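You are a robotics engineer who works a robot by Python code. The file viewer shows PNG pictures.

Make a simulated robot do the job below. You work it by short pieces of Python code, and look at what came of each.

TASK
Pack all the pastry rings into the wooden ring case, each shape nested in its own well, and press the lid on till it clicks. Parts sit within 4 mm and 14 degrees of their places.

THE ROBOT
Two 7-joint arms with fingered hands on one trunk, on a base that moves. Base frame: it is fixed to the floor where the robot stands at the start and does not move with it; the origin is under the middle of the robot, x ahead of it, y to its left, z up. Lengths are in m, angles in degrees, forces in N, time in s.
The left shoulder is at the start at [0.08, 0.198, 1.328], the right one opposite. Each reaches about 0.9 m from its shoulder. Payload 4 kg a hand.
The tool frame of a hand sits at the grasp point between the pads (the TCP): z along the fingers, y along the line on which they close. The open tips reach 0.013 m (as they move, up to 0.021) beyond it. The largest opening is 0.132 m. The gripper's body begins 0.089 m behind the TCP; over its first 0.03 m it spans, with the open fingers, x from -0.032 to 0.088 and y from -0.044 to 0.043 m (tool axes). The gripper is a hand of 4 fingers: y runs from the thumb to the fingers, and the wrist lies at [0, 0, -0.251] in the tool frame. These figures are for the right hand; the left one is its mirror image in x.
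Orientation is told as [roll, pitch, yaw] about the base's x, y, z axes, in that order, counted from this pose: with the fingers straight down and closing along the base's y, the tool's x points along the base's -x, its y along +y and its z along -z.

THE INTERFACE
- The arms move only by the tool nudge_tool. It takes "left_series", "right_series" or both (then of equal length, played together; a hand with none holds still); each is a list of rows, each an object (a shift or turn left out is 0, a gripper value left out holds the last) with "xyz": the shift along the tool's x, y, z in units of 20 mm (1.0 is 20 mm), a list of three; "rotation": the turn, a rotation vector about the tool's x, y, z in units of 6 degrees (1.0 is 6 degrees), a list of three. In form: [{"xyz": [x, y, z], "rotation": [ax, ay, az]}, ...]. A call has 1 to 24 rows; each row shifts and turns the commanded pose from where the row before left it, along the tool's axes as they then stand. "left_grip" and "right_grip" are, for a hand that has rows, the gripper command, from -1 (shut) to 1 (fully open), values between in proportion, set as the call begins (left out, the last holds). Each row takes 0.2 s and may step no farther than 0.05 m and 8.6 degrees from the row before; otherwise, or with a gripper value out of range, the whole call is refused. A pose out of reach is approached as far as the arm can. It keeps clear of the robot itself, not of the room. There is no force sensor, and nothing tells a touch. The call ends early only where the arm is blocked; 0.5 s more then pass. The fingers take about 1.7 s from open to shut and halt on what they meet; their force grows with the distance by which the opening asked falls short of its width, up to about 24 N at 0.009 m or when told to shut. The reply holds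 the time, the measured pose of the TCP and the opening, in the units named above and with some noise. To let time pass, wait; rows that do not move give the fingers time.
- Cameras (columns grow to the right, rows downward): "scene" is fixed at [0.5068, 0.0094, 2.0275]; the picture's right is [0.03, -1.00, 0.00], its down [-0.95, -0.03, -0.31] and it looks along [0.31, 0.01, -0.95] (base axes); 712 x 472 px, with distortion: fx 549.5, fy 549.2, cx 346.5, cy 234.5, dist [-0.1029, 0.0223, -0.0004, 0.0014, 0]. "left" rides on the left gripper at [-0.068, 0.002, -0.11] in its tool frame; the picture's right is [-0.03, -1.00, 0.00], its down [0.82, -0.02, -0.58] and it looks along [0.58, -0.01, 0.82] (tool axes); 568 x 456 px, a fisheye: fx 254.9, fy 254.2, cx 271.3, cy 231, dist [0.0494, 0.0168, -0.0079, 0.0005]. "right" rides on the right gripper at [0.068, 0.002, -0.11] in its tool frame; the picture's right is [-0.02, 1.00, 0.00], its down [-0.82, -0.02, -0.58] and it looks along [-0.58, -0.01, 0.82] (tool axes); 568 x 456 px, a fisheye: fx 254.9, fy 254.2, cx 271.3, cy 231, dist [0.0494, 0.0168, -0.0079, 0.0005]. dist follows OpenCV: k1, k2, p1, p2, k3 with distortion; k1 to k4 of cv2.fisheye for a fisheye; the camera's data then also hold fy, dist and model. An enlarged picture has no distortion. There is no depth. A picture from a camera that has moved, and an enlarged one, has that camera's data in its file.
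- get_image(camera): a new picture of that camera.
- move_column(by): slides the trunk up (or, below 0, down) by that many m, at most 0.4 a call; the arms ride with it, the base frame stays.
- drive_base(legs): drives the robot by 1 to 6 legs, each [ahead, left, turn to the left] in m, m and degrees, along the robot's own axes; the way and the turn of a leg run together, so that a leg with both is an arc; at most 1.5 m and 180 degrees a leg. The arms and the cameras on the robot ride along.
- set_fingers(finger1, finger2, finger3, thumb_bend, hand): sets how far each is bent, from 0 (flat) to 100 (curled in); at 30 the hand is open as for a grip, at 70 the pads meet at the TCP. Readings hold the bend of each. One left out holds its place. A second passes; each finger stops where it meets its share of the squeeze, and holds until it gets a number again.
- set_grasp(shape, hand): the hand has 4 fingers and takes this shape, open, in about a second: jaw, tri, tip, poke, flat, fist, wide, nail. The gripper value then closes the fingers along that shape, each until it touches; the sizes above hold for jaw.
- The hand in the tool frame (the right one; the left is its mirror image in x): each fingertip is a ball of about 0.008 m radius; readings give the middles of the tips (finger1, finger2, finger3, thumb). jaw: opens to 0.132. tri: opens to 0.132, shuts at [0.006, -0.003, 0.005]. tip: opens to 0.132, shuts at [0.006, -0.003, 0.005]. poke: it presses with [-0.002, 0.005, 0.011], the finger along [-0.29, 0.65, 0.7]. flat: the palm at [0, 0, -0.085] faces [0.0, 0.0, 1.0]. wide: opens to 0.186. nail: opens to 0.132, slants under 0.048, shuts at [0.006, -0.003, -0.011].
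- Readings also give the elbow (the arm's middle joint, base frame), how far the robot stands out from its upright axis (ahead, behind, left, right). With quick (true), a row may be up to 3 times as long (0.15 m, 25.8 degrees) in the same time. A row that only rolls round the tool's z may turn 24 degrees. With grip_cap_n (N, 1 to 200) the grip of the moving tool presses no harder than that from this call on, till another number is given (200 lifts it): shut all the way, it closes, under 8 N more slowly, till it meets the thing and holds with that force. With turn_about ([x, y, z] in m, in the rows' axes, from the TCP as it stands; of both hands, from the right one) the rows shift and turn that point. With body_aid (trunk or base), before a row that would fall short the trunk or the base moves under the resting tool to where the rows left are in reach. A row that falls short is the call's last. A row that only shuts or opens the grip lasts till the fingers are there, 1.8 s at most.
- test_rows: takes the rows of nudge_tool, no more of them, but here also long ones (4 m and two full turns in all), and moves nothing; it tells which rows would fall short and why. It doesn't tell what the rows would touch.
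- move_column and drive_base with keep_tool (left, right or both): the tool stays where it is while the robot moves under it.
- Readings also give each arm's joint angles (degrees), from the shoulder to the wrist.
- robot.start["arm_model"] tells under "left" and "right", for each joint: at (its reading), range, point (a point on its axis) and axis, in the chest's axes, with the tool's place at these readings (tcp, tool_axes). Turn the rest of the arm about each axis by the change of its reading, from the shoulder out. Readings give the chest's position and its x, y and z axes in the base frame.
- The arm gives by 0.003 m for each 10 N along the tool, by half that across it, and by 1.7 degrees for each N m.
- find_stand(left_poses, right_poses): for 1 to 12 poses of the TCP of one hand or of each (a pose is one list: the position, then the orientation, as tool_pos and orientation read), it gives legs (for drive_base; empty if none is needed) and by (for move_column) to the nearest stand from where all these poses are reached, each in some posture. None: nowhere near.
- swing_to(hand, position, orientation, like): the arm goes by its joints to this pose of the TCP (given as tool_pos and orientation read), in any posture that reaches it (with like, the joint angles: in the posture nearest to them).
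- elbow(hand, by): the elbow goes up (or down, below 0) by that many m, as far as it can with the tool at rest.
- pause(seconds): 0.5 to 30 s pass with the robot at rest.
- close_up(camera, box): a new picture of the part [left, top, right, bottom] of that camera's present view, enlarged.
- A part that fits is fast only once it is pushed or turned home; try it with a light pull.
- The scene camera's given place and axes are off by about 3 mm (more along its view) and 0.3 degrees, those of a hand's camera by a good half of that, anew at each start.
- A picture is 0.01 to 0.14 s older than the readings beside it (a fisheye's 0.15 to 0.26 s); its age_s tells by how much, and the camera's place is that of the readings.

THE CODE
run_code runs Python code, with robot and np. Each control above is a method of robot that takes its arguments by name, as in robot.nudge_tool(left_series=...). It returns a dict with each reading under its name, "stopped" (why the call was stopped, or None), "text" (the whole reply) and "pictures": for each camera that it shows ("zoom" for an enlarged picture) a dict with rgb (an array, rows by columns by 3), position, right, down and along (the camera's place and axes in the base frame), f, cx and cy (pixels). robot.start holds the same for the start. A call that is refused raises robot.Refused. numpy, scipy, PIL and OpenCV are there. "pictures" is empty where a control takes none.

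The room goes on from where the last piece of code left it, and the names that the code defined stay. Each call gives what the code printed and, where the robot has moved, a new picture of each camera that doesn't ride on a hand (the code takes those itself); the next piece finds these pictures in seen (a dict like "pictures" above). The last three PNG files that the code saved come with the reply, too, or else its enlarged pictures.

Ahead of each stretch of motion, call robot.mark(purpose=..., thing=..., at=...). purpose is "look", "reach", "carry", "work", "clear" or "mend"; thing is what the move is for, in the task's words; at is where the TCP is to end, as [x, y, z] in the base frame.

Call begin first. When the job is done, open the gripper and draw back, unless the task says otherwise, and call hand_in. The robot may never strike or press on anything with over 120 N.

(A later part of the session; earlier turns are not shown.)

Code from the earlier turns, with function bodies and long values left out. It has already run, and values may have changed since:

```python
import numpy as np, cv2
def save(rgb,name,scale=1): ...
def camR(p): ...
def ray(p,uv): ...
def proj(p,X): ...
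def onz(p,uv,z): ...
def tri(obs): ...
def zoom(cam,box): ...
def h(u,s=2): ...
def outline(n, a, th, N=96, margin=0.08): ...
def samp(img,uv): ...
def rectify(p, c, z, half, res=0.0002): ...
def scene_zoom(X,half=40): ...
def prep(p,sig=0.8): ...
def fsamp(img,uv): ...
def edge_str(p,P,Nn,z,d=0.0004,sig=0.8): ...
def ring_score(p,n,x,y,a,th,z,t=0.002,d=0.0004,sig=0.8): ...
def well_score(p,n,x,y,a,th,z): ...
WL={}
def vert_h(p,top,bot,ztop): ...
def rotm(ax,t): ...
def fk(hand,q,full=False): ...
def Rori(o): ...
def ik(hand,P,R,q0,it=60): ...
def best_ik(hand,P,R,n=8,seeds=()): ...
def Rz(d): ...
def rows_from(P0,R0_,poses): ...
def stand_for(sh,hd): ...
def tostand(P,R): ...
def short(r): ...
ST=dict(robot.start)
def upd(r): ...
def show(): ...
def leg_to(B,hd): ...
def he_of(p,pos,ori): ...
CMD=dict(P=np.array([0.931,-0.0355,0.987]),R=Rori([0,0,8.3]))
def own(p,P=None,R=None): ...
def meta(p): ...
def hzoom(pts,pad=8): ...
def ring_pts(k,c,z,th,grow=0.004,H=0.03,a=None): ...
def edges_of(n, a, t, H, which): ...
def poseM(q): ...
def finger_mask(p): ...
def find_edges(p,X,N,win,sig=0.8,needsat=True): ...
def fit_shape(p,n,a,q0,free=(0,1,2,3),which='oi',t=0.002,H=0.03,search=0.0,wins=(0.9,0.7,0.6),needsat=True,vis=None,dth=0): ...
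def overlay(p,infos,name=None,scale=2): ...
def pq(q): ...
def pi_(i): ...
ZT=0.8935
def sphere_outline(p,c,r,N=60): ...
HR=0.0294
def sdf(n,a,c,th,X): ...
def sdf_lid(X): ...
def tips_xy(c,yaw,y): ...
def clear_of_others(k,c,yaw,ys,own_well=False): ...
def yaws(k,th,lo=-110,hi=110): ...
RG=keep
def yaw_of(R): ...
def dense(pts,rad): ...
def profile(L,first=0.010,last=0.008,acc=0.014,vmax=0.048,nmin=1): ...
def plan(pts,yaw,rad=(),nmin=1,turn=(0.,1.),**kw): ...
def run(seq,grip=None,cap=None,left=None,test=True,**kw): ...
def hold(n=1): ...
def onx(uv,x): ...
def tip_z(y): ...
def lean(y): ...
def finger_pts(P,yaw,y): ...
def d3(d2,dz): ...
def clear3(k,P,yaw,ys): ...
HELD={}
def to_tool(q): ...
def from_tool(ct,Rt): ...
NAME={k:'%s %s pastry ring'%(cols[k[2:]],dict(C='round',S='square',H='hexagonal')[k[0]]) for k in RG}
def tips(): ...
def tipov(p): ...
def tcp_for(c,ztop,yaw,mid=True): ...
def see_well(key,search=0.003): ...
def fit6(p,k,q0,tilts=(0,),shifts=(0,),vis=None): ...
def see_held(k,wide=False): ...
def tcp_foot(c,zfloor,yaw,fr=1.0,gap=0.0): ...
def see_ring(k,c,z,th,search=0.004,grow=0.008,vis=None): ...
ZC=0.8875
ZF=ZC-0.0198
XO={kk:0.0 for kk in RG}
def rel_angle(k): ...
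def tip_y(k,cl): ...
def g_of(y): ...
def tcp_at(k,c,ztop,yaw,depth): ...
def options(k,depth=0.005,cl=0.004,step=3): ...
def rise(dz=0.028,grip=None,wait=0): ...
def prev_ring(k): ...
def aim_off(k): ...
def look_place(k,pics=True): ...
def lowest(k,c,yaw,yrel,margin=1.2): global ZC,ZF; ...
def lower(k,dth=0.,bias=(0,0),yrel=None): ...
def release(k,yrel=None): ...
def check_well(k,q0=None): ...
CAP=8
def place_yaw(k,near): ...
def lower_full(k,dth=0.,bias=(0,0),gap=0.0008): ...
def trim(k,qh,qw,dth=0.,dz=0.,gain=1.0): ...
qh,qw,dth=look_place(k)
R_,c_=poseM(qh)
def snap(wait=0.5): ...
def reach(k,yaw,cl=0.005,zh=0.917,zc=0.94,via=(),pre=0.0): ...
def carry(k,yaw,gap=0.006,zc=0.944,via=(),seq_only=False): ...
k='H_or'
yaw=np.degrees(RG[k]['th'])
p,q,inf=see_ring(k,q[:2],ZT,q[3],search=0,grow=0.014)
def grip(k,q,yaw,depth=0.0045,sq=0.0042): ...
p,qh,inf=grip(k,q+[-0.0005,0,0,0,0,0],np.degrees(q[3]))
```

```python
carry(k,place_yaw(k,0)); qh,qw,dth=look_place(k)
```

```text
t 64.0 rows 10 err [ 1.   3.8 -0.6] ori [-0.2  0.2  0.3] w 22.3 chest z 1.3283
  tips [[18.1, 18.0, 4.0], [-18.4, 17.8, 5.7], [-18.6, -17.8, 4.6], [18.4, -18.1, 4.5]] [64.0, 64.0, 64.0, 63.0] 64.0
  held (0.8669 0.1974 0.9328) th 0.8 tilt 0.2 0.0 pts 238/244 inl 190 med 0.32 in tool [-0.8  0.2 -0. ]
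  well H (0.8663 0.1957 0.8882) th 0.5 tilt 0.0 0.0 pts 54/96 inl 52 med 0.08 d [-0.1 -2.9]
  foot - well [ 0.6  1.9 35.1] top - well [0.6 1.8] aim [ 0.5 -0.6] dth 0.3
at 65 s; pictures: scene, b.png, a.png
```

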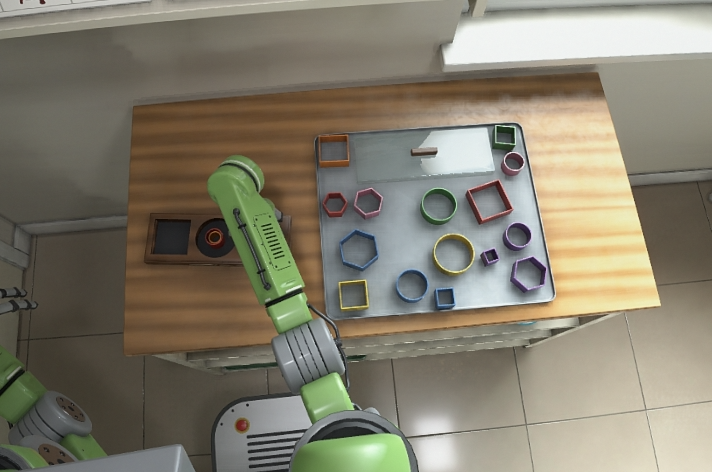

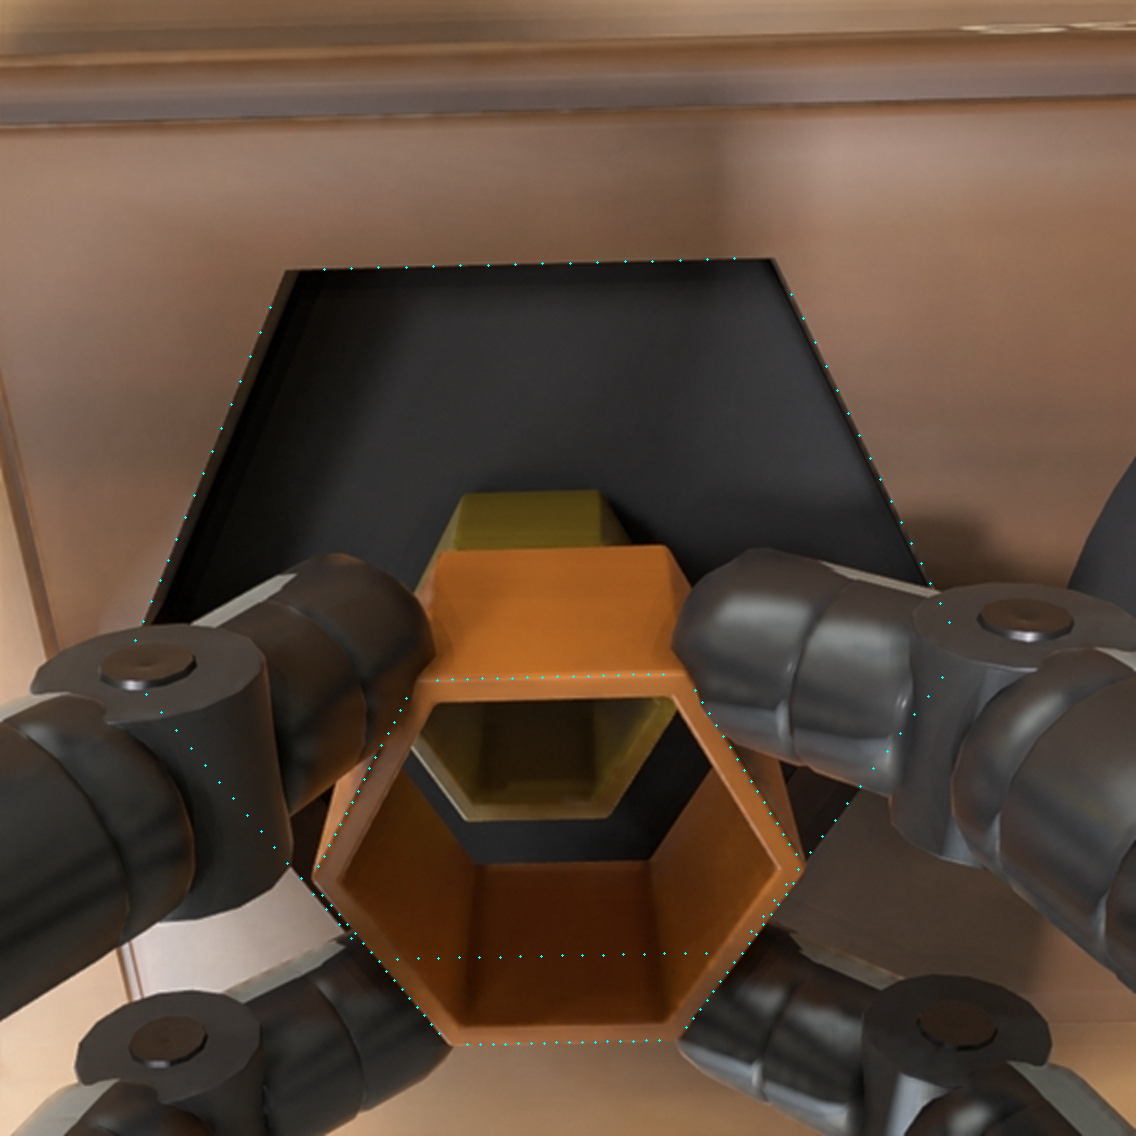

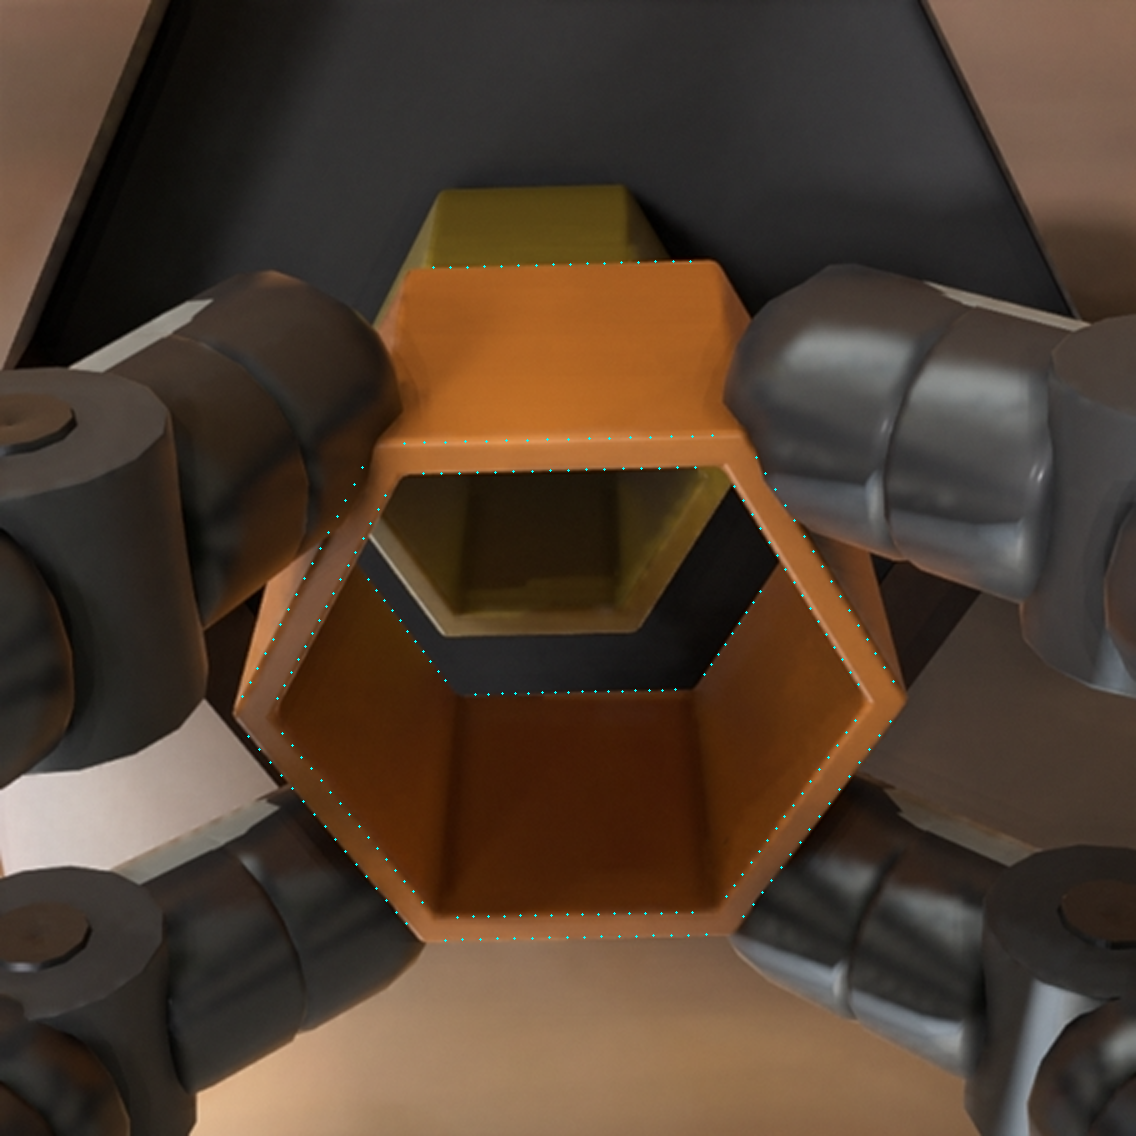

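```python
def lowest(k,c,yaw,yrel,margin=0.8):
    global ZC,ZF
    ZC=WL[k[0]]['z']; ZF=ZC-0.0198
    P=tcp_foot(c,ZF,yaw,fr=0.6,gap=0.0012); z0=P[2]; yc=tip_y(k,0)
    while clear3(k,P,yaw,[yc-0.002,yc,yrel])[0]<margin and P[2]<z0+0.012: P[2]+=0.0002
    return P,P[2]-z0+0.0012
yrel=tip_y(k,0.006)
lower(k,dth,yrel=yrel); qh,qw,dth=look_place(k)
```

```text
move [ -0.1  -2.4 -33.8] drop 1.2 (np.float64(2.3), 'case')
  t 66.2 rows 6 err [0.2 4.9 1.2] ori [-0.2  0.3  0.2] w 22.3 chest z 1.3279
  held (0.8668 0.1950 0.8990) th 0.5 tilt 0.5 -0.1 pts 208/244 inl 152 med 0.49 in tool [-0.8  0.1 -0. ]
  well H (0.8673 0.1961 0.8868) th 0.6 tilt 0.0 0.0 pts 63/96 inl 56 med 0.21 d [1.  0.4]
  foot - well [-0.5 -0.8  2.6] top - well [-0.5 -1.1] aim [ 0.5 -0.6] dth -0.1
at 67 s; pictures: scene, b.png, a.png
```

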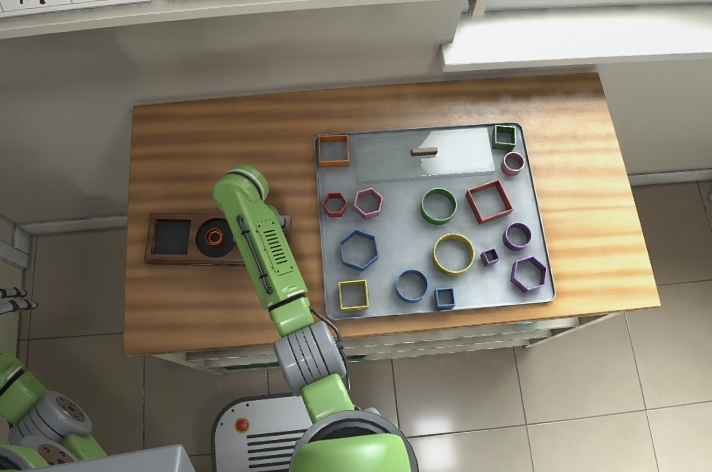

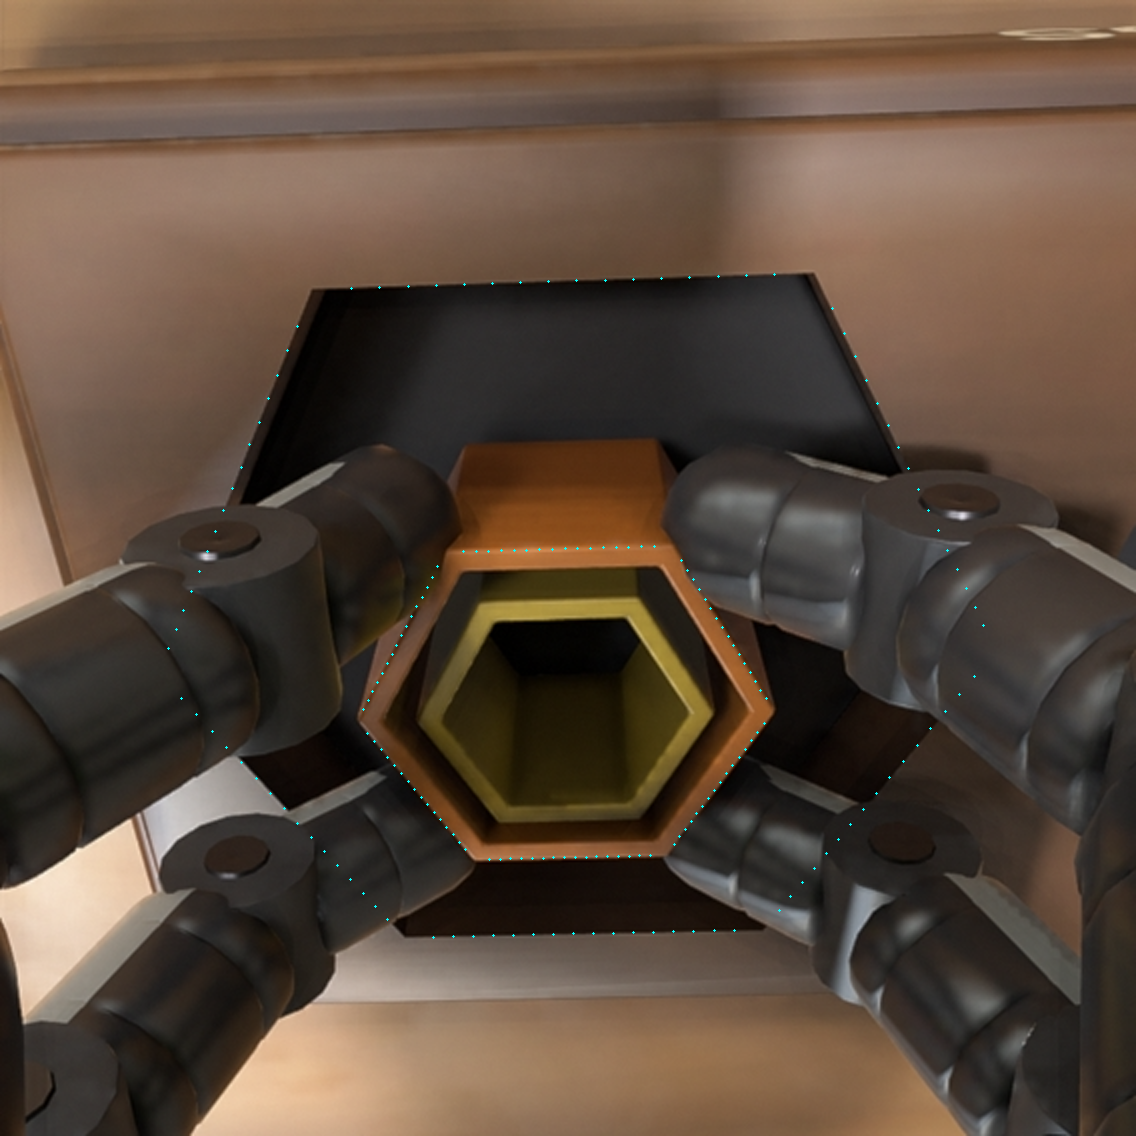

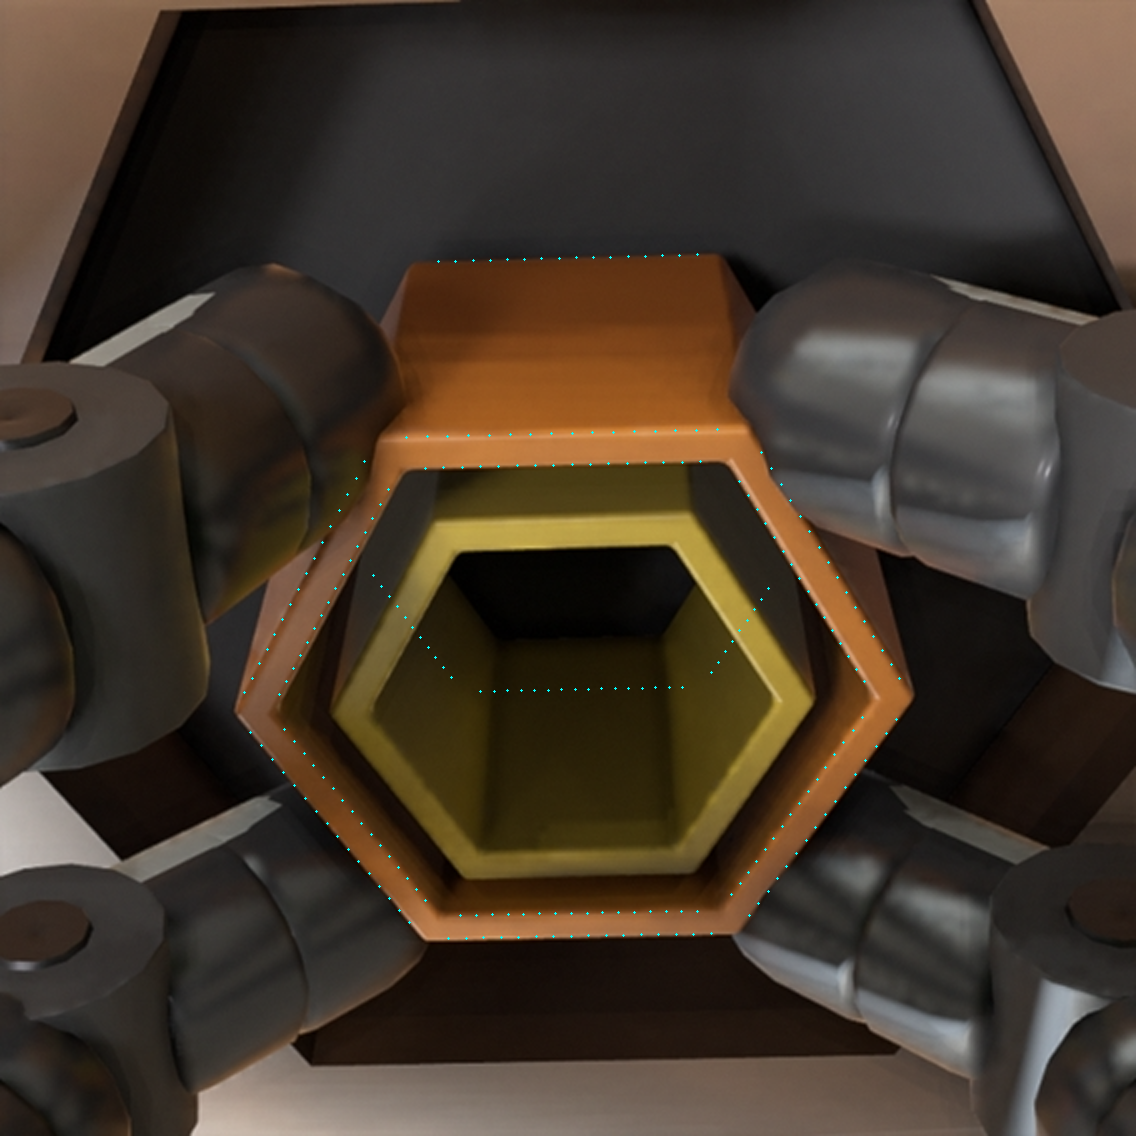

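```python
def release(k,yrel):
    robot.mark(purpose='clear',thing=NAME[k],at=CMD['P'].tolist())
    q0=from_tool(*HELD['pose'])
    run(hold(1),grip=g_of(yrel),test=False); tips()
    check_well(k,q0)
release(k,yrel)
options('H_rd'); options('H_pk'); options('H_pu'); options('H_bl')
```

```text
t 67.9 rows 1 err [0.1 4.9 1.2] ori [-0.2  0.3  0.2] w 37.8 chest z 1.3279
  tips [[17.8, 25.6, 5.0], [-17.8, 26.1, 5.0], [-17.2, -25.8, 4.9], [18.8, -25.7, 5.2]] [59.0, 59.0, 59.0, 58.0] 67.9
  well H (0.8673 0.1961 0.8867) th 0.6 tilt 0.0 0.0 pts 63/96 inl 60 med 0.23 d [0. 0.]
    H_ye off [ 1.4 -1.2] above case 9.1 dth -0.1 pts 191/192 inl 174 med 0.38
    H_or off [-0.7 -1.3] above case 9.1 dth -1.7 pts 189/192 inl 173 med 0.35
H_rd xo 0.0 y contact 25.7 open 30.3 [(-115, 9.4, 'H_pk'), (-55, 6.5, 'H_pk'), (5, 4.1, 'H_pk'), (65, 9.4, 'H_pk'), (125, 6.5, 'H_pk')]
H_pk xo 0.0 y contact 31.5 open 36.1 [(-101, 6.4, 'lid'), (-41, 5.7, 'H_rd'), (19, -0.1, 'H_rd'), (79, 6.4, 'lid')]
H_pu xo 0.0 y contact 37.2 open 41.9 [(-102, 3.7, 'C_pu'), (-42, 5.9, 'C_pu'), (18, 23.1, 'S_pu'), (78, 3.7, 'C_pu')]
H_bl xo 0.0 y contact 43.0 open 47.6 [(-78, 11.6, 'S_ye'), (-18, 34.6, 'S_ye'), (42, 19.3, 'S_ye'), (102, 11.6, 'S_ye')]
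at 68 s; pictures: scene, b.png
```

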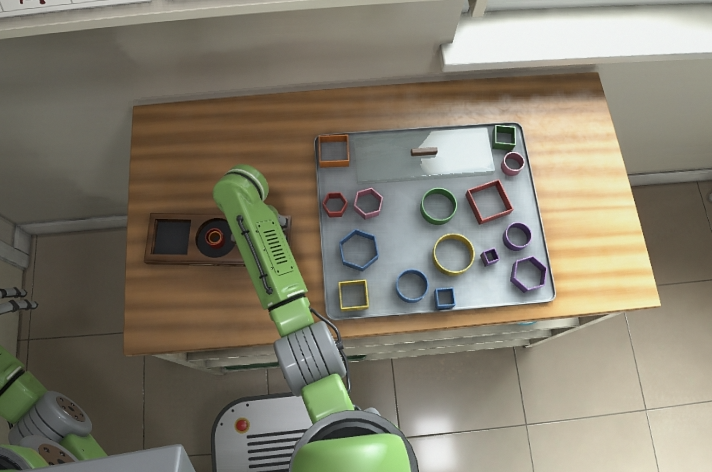

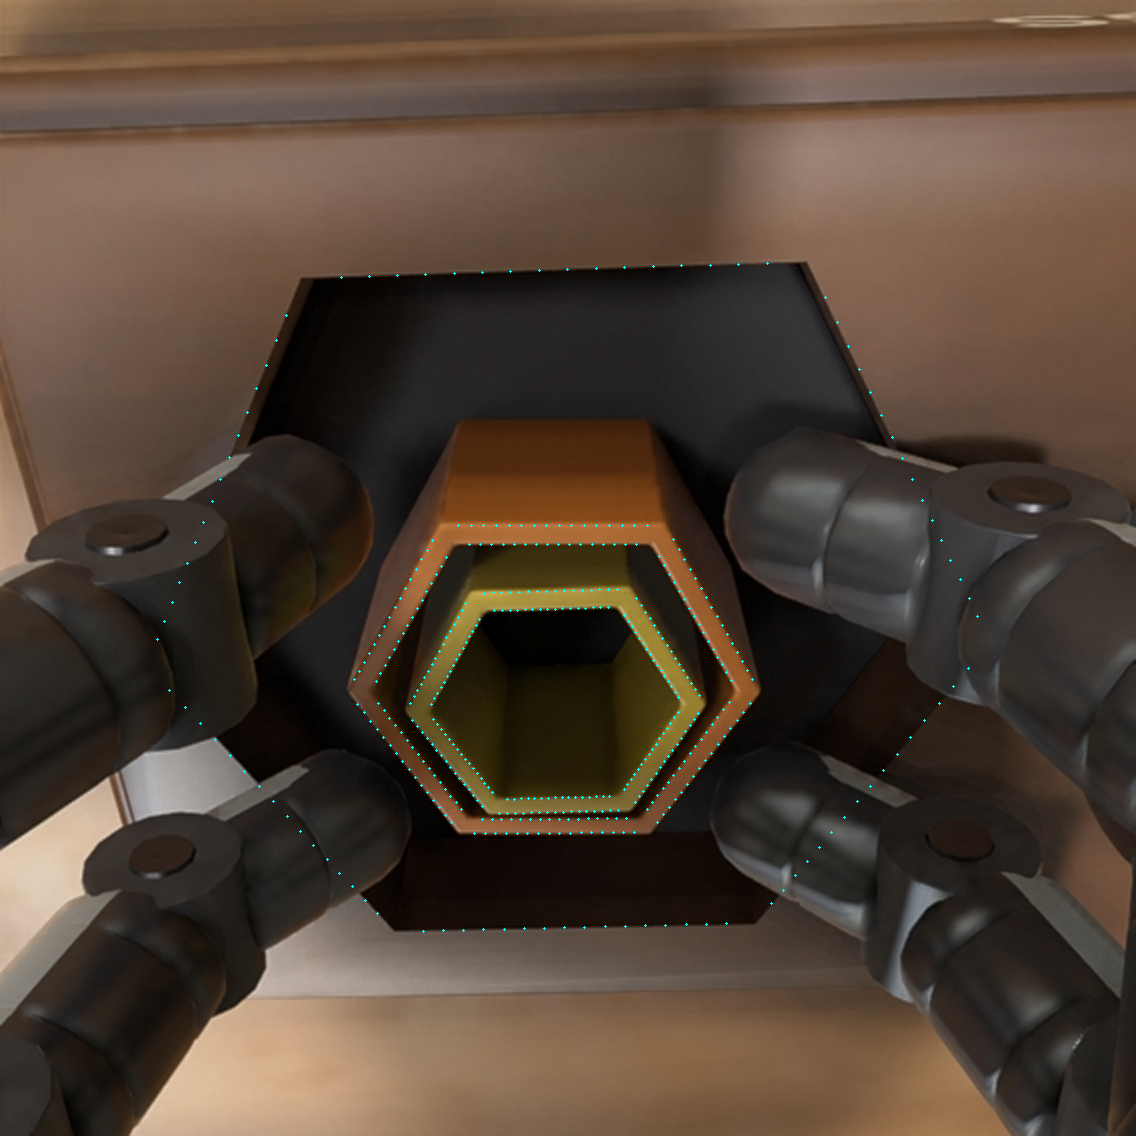

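```python
def fetch(k,yaw_near,place_near,cl=0.005,depth=0.0045,pre=0.013,**kw):
    r=RG[k]; ys=yaws(k,r['th'],-200,200); yaw=yaw_near if r['n']==0 else min(ys,key=lambda y:abs(y-yaw_near))
    p,q,inf=reach(k,yaw,cl=cl,pre=pre); assert inf['inl']>110 and np.linalg.norm(q[:2]-r['c'])<0.008 and abs(q[2]-ZT)<0.004
    yaw+=np.degrees(q[3]-r['th']) if r['n'] else 0
    p,qh,inf=grip(k,q,yaw,depth); overlay(p,[inf]+tipov(p),'c.png',scale=1)
    ct=HELD['pose'][0]; assert inf['inl']>110 and abs(ct[1])<0.003 and abs(ct[0]-XO[k])<0.003 and -0.003<ct[2]<0.003 and np.degrees(np.hypot(*qh[4:6]))<3
    if place_near is None: return
    carry(k,place_yaw(k,place_near),**kw); return look_place(k)
k='H_rd'; print(clear3('H_or',CMD['P'],CMD['yaw'],[tip_y(k,0.004)]))
qh,qw,dth=fetch(k,5,0,cl=0.004)
```

```text
(np.float64(-0.4), 'case')
  t 70.1 rows 11 err [0.2 1.9 0.5] ori [-0.3  0.  -0.2] w 45.4 chest z 1.3284
  ring H_rd (0.9548 0.0437 0.8933) th 5.0 tilt 0.0 0.0 pts 185/192 inl 167 med 0.26 d [2.  1.1]
  clearance (np.float64(3.4), 'H_pk')
  t 71.2 rows 4 err [-0.2  4.9  1.3] ori [-0.4  0.1  0.2] w 45.4 chest z 1.3284
  t 72.7 rows 1 err [-0.4  4.6  1.3] ori [-0.4  0.1  0.2] w 33.6 chest z 1.3284
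  tips [[17.4, 24.0, 4.7], [-18.0, 23.8, 4.8], [-18.7, -23.5, 4.9], [17.8, -25.0, 4.5]] [60.0, 61.0, 61.0, 60.0] 72.7
  want y 25.7
  held (0.9547 0.0436 0.8937) th 3.6 tilt 1.1 -0.2 pts 243/249 inl 226 med 0.29 in tool [ 0.1 -0.1  0.1]
  t 75.7 rows 9 err [0.3 2.3 0.2] ori [-0.1  0.1  0.3] w 34.0 chest z 1.3269
  tips [[17.4, 24.0, 4.7], [-17.7, 23.0, 4.3], [-18.6, -23.0, 5.2], [17.8, -25.0, 4.5]] [61.0, 61.0, 61.0, 59.0] 75.7
  held (0.8670 0.1949 0.9336) th 0.4 tilt 1.1 0.1 pts 249/249 inl 187 med 0.33 in tool [-0.1 -0.   0.1]
  well H (0.8677 0.1975 0.8878) th 0.6 tilt 0.0 0.0 pts 50/96 inl 46 med 0.07 d [0.3 1.4]
  foot - well [-0.7 -2.  36.2] top - well [-0.6 -2.6] aim [-0.3 -0.7] dth -0.1
at 76 s; pictures: scene, c.png, b.png, a.png
```

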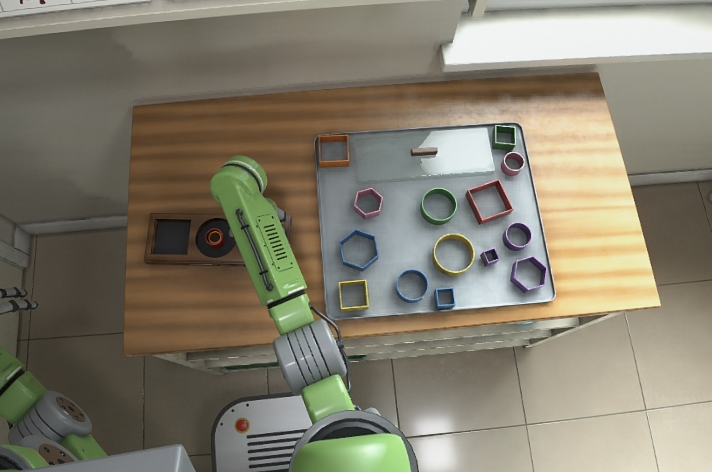

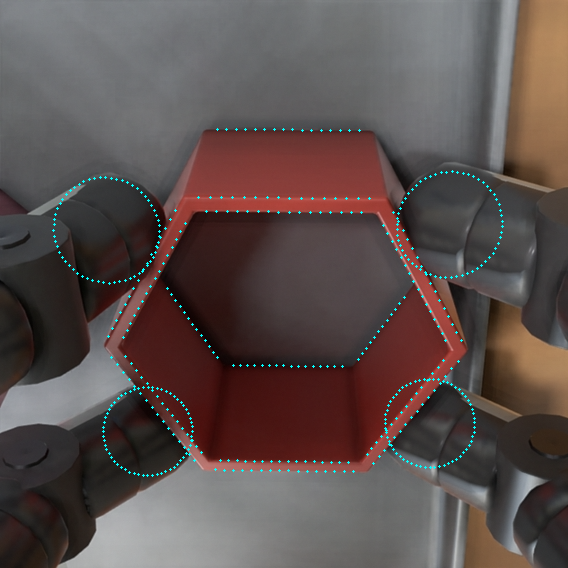

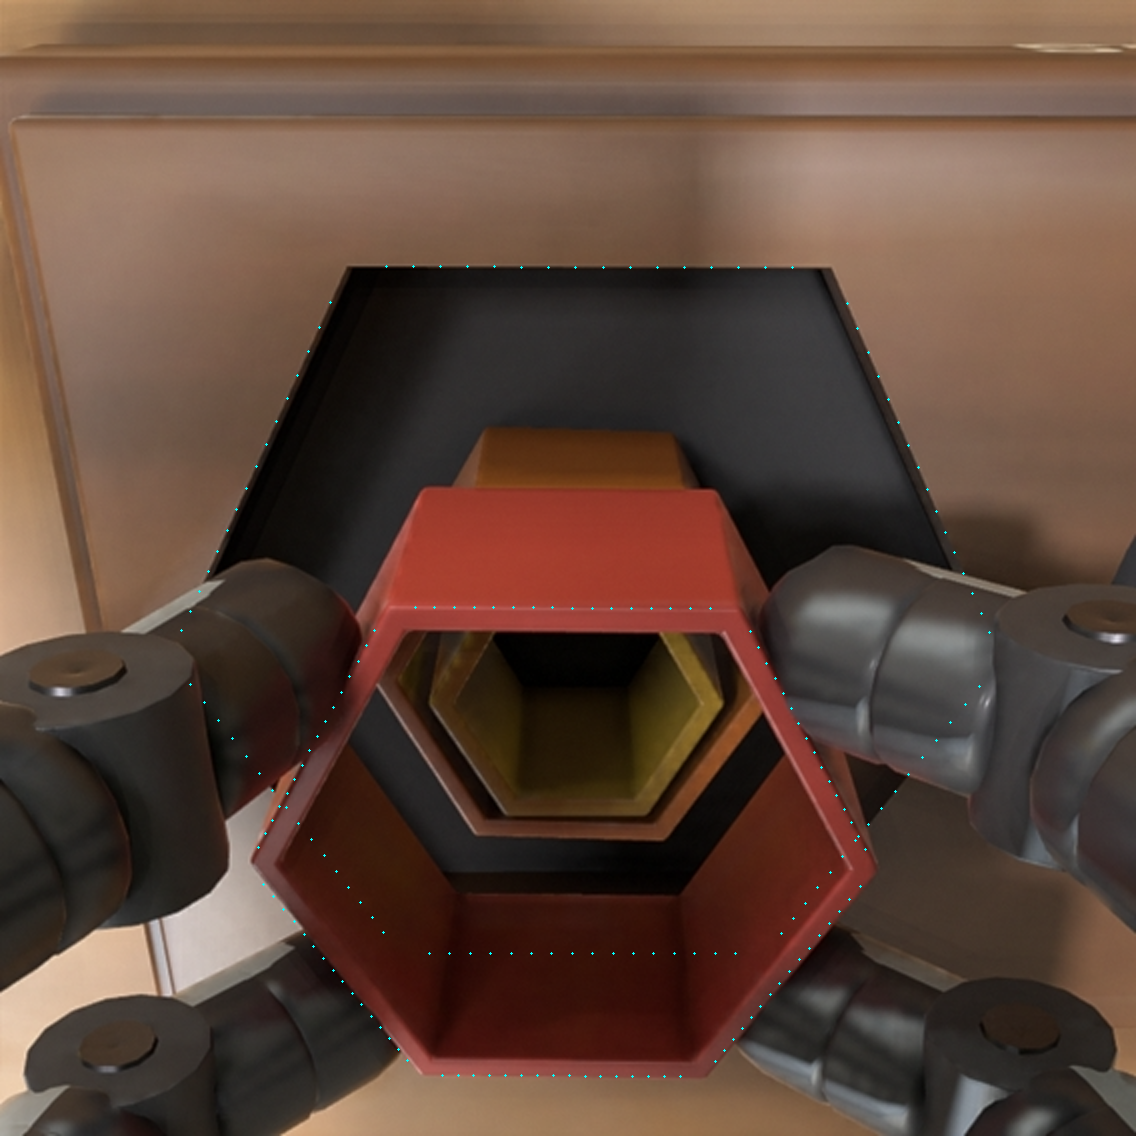

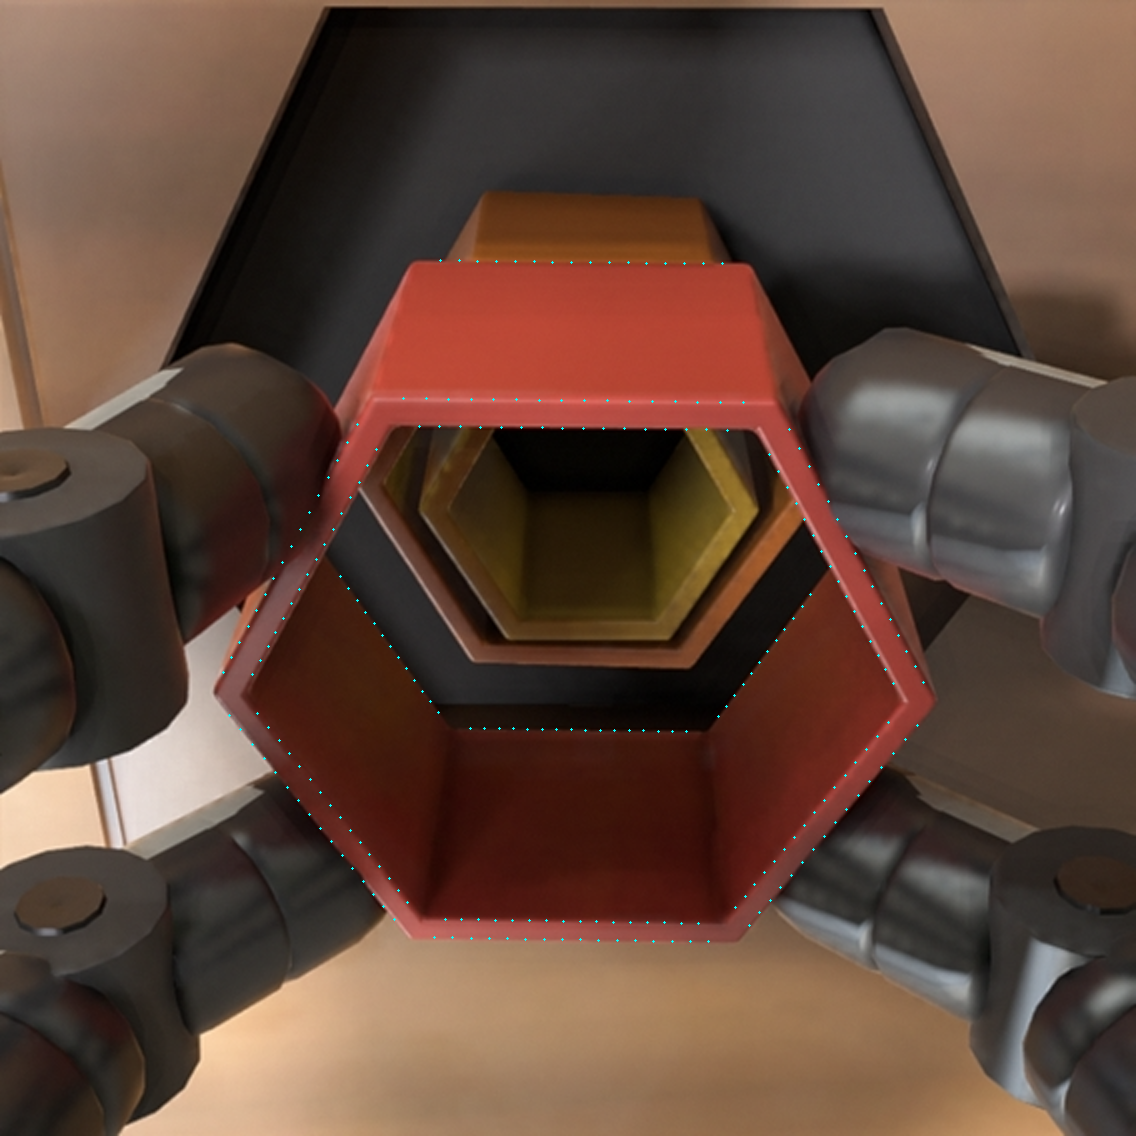

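```python
def put(k,dth,cl=0.005,tol=0.0013):
    global ZC,ZF
    yrel=tip_y(k,cl); lower(k,dth,yrel=yrel); qh,qw,dth=look_place(k,pics=False)
    R_,c_=poseM(qh); mid=c_-R_[:,2]*HR*0.7; err=np.linalg.norm(qw[:2]+aim_off(k)-mid[:2])
    assert abs(HELD['pose'][0][2]-ct0[2])<0.0025 and np.degrees(np.hypot(*qh[4:6]))<3.5 and err<0.0035, 'check'
    P,drop=lowest(k,qw[:2]+aim_off(k),CMD['yaw'],yrel); dz=min(0,P[2]-CMD['P'][2]); 
    if (err>tol and np.linalg.norm(qw[:2]-mid[:2])>tol) or dz<-0.0018:
        trim(k,qh,qw,0,dz); qh,qw,dth=look_place(k,pics=False)
    release(k,yrel); ZC=qw[2]; ZF=ZC-0.0198
ct0=HELD['pose'][0].copy(); put(k,dth)
```

```text
move [  0.4   1.6 -33.5] drop 2.2 (np.float64(0.8), 'case')
  t 77.6 rows 6 err [1.8 4.  0. ] ori [-0.1  0.1  0.1] w 34.0 chest z 1.3269
  held (0.8673 0.1964 0.9002) th 0.8 tilt 1.3 -0.1 pts 208/249 inl 171 med 0.40 in tool [ 0.  -0.1 -0. ]
  well H (0.8666 0.1961 0.8879) th 0.7 tilt 0.0 0.0 pts 63/96 inl 59 med 0.11 d [-1.  -1.3]
  foot - well [0.7 1.  2.7] top - well [0.6 0.3] aim [-0.3 -0.7] dth 0.1
  t 79.6 rows 1 err [1.8 3.9 0.3] ori [-0.1  0.   0.1] w 46.3 chest z 1.3269
  tips [[17.0, 31.6, 5.2], [-18.3, 29.6, 4.3], [-17.9, -31.0, 5.1], [18.7, -30.4, 4.6]] [56.0, 56.0, 56.0, 56.0] 79.6
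  well H (0.8667 0.1963 0.8877) th 0.7 tilt 0.0 0.0 pts 60/96 inl 59 med 0.11 d [0.  0.1]
    H_ye off [ 1.3 -1.1] above case 9.4 dth 0.1 pts 192/192 inl 178 med 0.42
    H_or off [-0.6 -0.9] above case 9.3 dth -1.1 pts 192/192 inl 190 med 0.39
    H_rd off [0.6 0.4] above case 9.2 dth -0.7 pts 190/192 inl 170 med 0.37
at 80 s; pictures: scene, b.png
```

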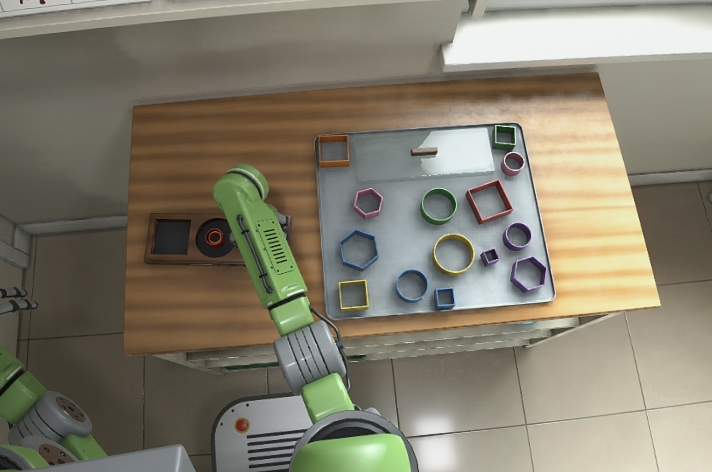

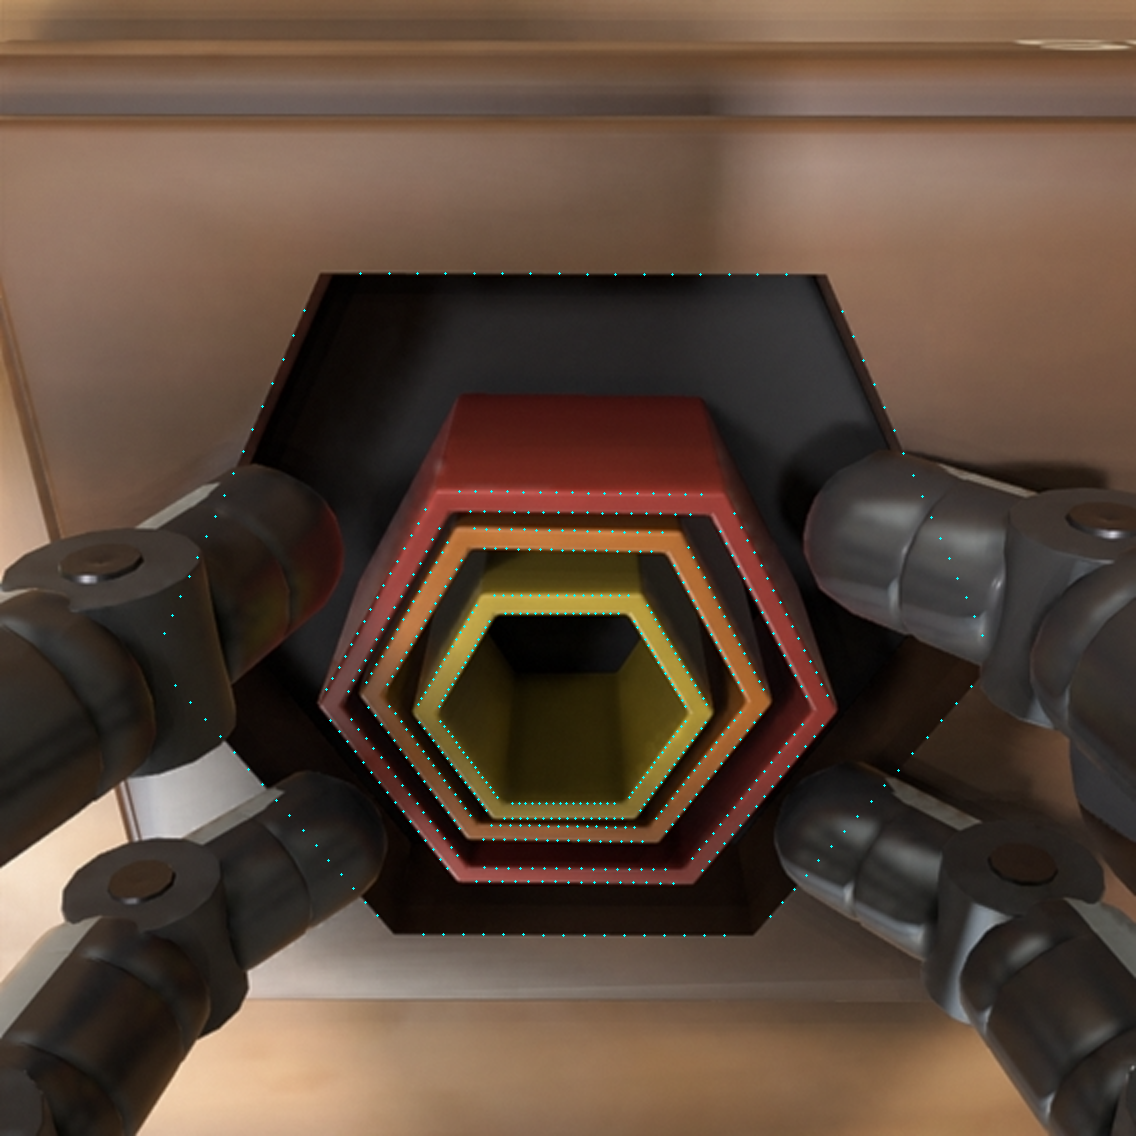

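```python
def cycle(k,yaw_near,place_near,cl=0.005,**kw):
    global ct0
    qh,qw,dth=fetch(k,yaw_near,place_near,cl=cl,**kw)
    R_,c_=poseM(qh); assert np.linalg.norm(c_[:2]-qw[:2])<0.005 and abs(dth)<4 and np.degrees(np.hypot(*qh[4:6]))<2.5,'hover'
    ct0=HELD['pose'][0].copy(); put(k,dth)
k='H_pk'; options(k); cycle(k,19,0)
```

```text
H_pk xo 0.0 y contact 31.5 open 36.1 [(-101, 6.4, 'lid'), (-41, 7.8, 'lid'), (19, 21.9, 'lid'), (79, 6.4, 'lid')]
  t 82.1 rows 12 err [-0.2  2.3  1.8] ori [ 0.1  0.1 -0.1] w 58.4 chest z 1.3284
  ring H_pk (0.9598 -0.0306 0.8923) th 19.1 tilt 0.0 0.0 pts 181/192 inl 167 med 0.28 d [1.4 0.9]
  clearance (np.float64(20.2), 'lid')
  t 83.8 rows 4 err [-0.6  3.9  1.7] ori [ 0.1  0.1 -0.1] w 58.4 chest z 1.3284
  t 84.9 rows 1 err [-0.7  3.9  1.6] ori [ 0.1  0.1 -0.1] w 44.0 chest z 1.3284
  tips [[17.9, 30.2, 5.0], [-18.4, 29.4, 5.3], [-17.6, -29.9, 4.2], [18.3, -29.9, 4.8]] [57.0, 57.0, 57.0, 57.0] 84.9
  want y 31.5
  held (0.9602 -0.0304 0.8914) th 18.6 tilt -0.1 0.3 pts 250/252 inl 219 med 0.37 in tool [-0.4  0.1  1.4]
  t 87.5 rows 11 err [-1.5  2.4 -0.2] ori [ 0.  -0.1  0.4] w 43.1 chest z 1.327
  tips [[17.9, 30.2, 5.0], [-18.4, 29.4, 5.3], [-17.1, -29.4, 5.2], [18.8, -29.0, 4.5]] [57.0, 57.0, 57.0, 57.0] 87.5
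  held (0.8671 0.1965 0.9334) th 0.4 tilt 0.5 0.1 pts 244/253 inl 189 med 0.35 in tool [-0.3  0.   1.1]
  well H (0.8698 0.1967 0.8886) th 0.4 tilt 0.0 0.0 pts 39/96 inl 36 med 0.06 d [3.1 0.4]
  foot - well [-2.8  0.  35.2] top - well [-2.7 -0.2] aim [0.3 0.2] dth -0.0
  move [  3.1   0.3 -32.5] drop 2.4 (np.float64(0.9), 'case')
  t 89.7 rows 6 err [-1.4  4.3 -0.6] ori [ 0.  -0.2  0.4] w 43.1 chest z 1.327
  held (0.8700 0.1967 0.9010) th 0.5 tilt 0.8 -0.1 pts 220/253 inl 154 med 0.47 in tool [-0.2 -0.   0.9]
  well H (0.8683 0.1960 0.8877) th 0.5 tilt 0.0 0.0 pts 49/96 inl 47 med 0.12 d [-1.5 -0.7]
  foot - well [1.7 1.1 3.7] top - well [1.7 0.7] aim [0.3 0.2] dth 0.0
  trim [-1.4 -0.8 -0.9]
  t 90.8 rows 1 err [-0.8  4.1  0.1] ori [ 0.1 -0.2  0.4] w 43.1 chest z 1.327
  held (0.8687 0.1960 0.9000) th 0.4 tilt 0.4 0.1 pts 220/253 inl 153 med 0.51 in tool [-0.3  0.   1. ]
  well H (0.8677 0.1956 0.8872) th 0.5 tilt 0.0 0.0 pts 63/96 inl 50 med 0.13 d [-0.6 -0.4]
  foot - well [0.9 0.5 3.2] top - well [1.  0.3] aim [0.3 0.2] dth -0.1
  t 93.1 rows 1 err [-0.6  3.9  0.6] ori [ 0.1 -0.2  0.4] w 58.4 chest z 1.327
  tips [[18.6, 36.9, 5.2], [-17.8, 36.8, 5.7], [-18.2, -37.5, 4.9], [19.6, -36.6, 5.0]] [52.0, 52.0, 53.0, 52.0] 93.1
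  well H (0.8678 0.1962 0.8867) th 0.4 tilt 0.0 0.0 pts 71/96 inl 69 med 0.10 d [0.1 0.5]
    H_ye off [ 1.2 -1.2] above case 9.5 dth 0.1 pts 192/192 inl 188 med 0.46
    H_or off [-0.6 -0.9] above case 9.4 dth -1.1 pts 192/192 inl 192 med 0.35
    H_rd off [0.6 0.4] above case 9.3 dth -0.6 pts 192/192 inl 179 med 0.31
    H_pk off [1.3 0.5] above case 9.3 dth -0.0 pts 187/192 inl 166 med 0.54
at 93 s; pictures: scene, c.png, a.png, b.png
```

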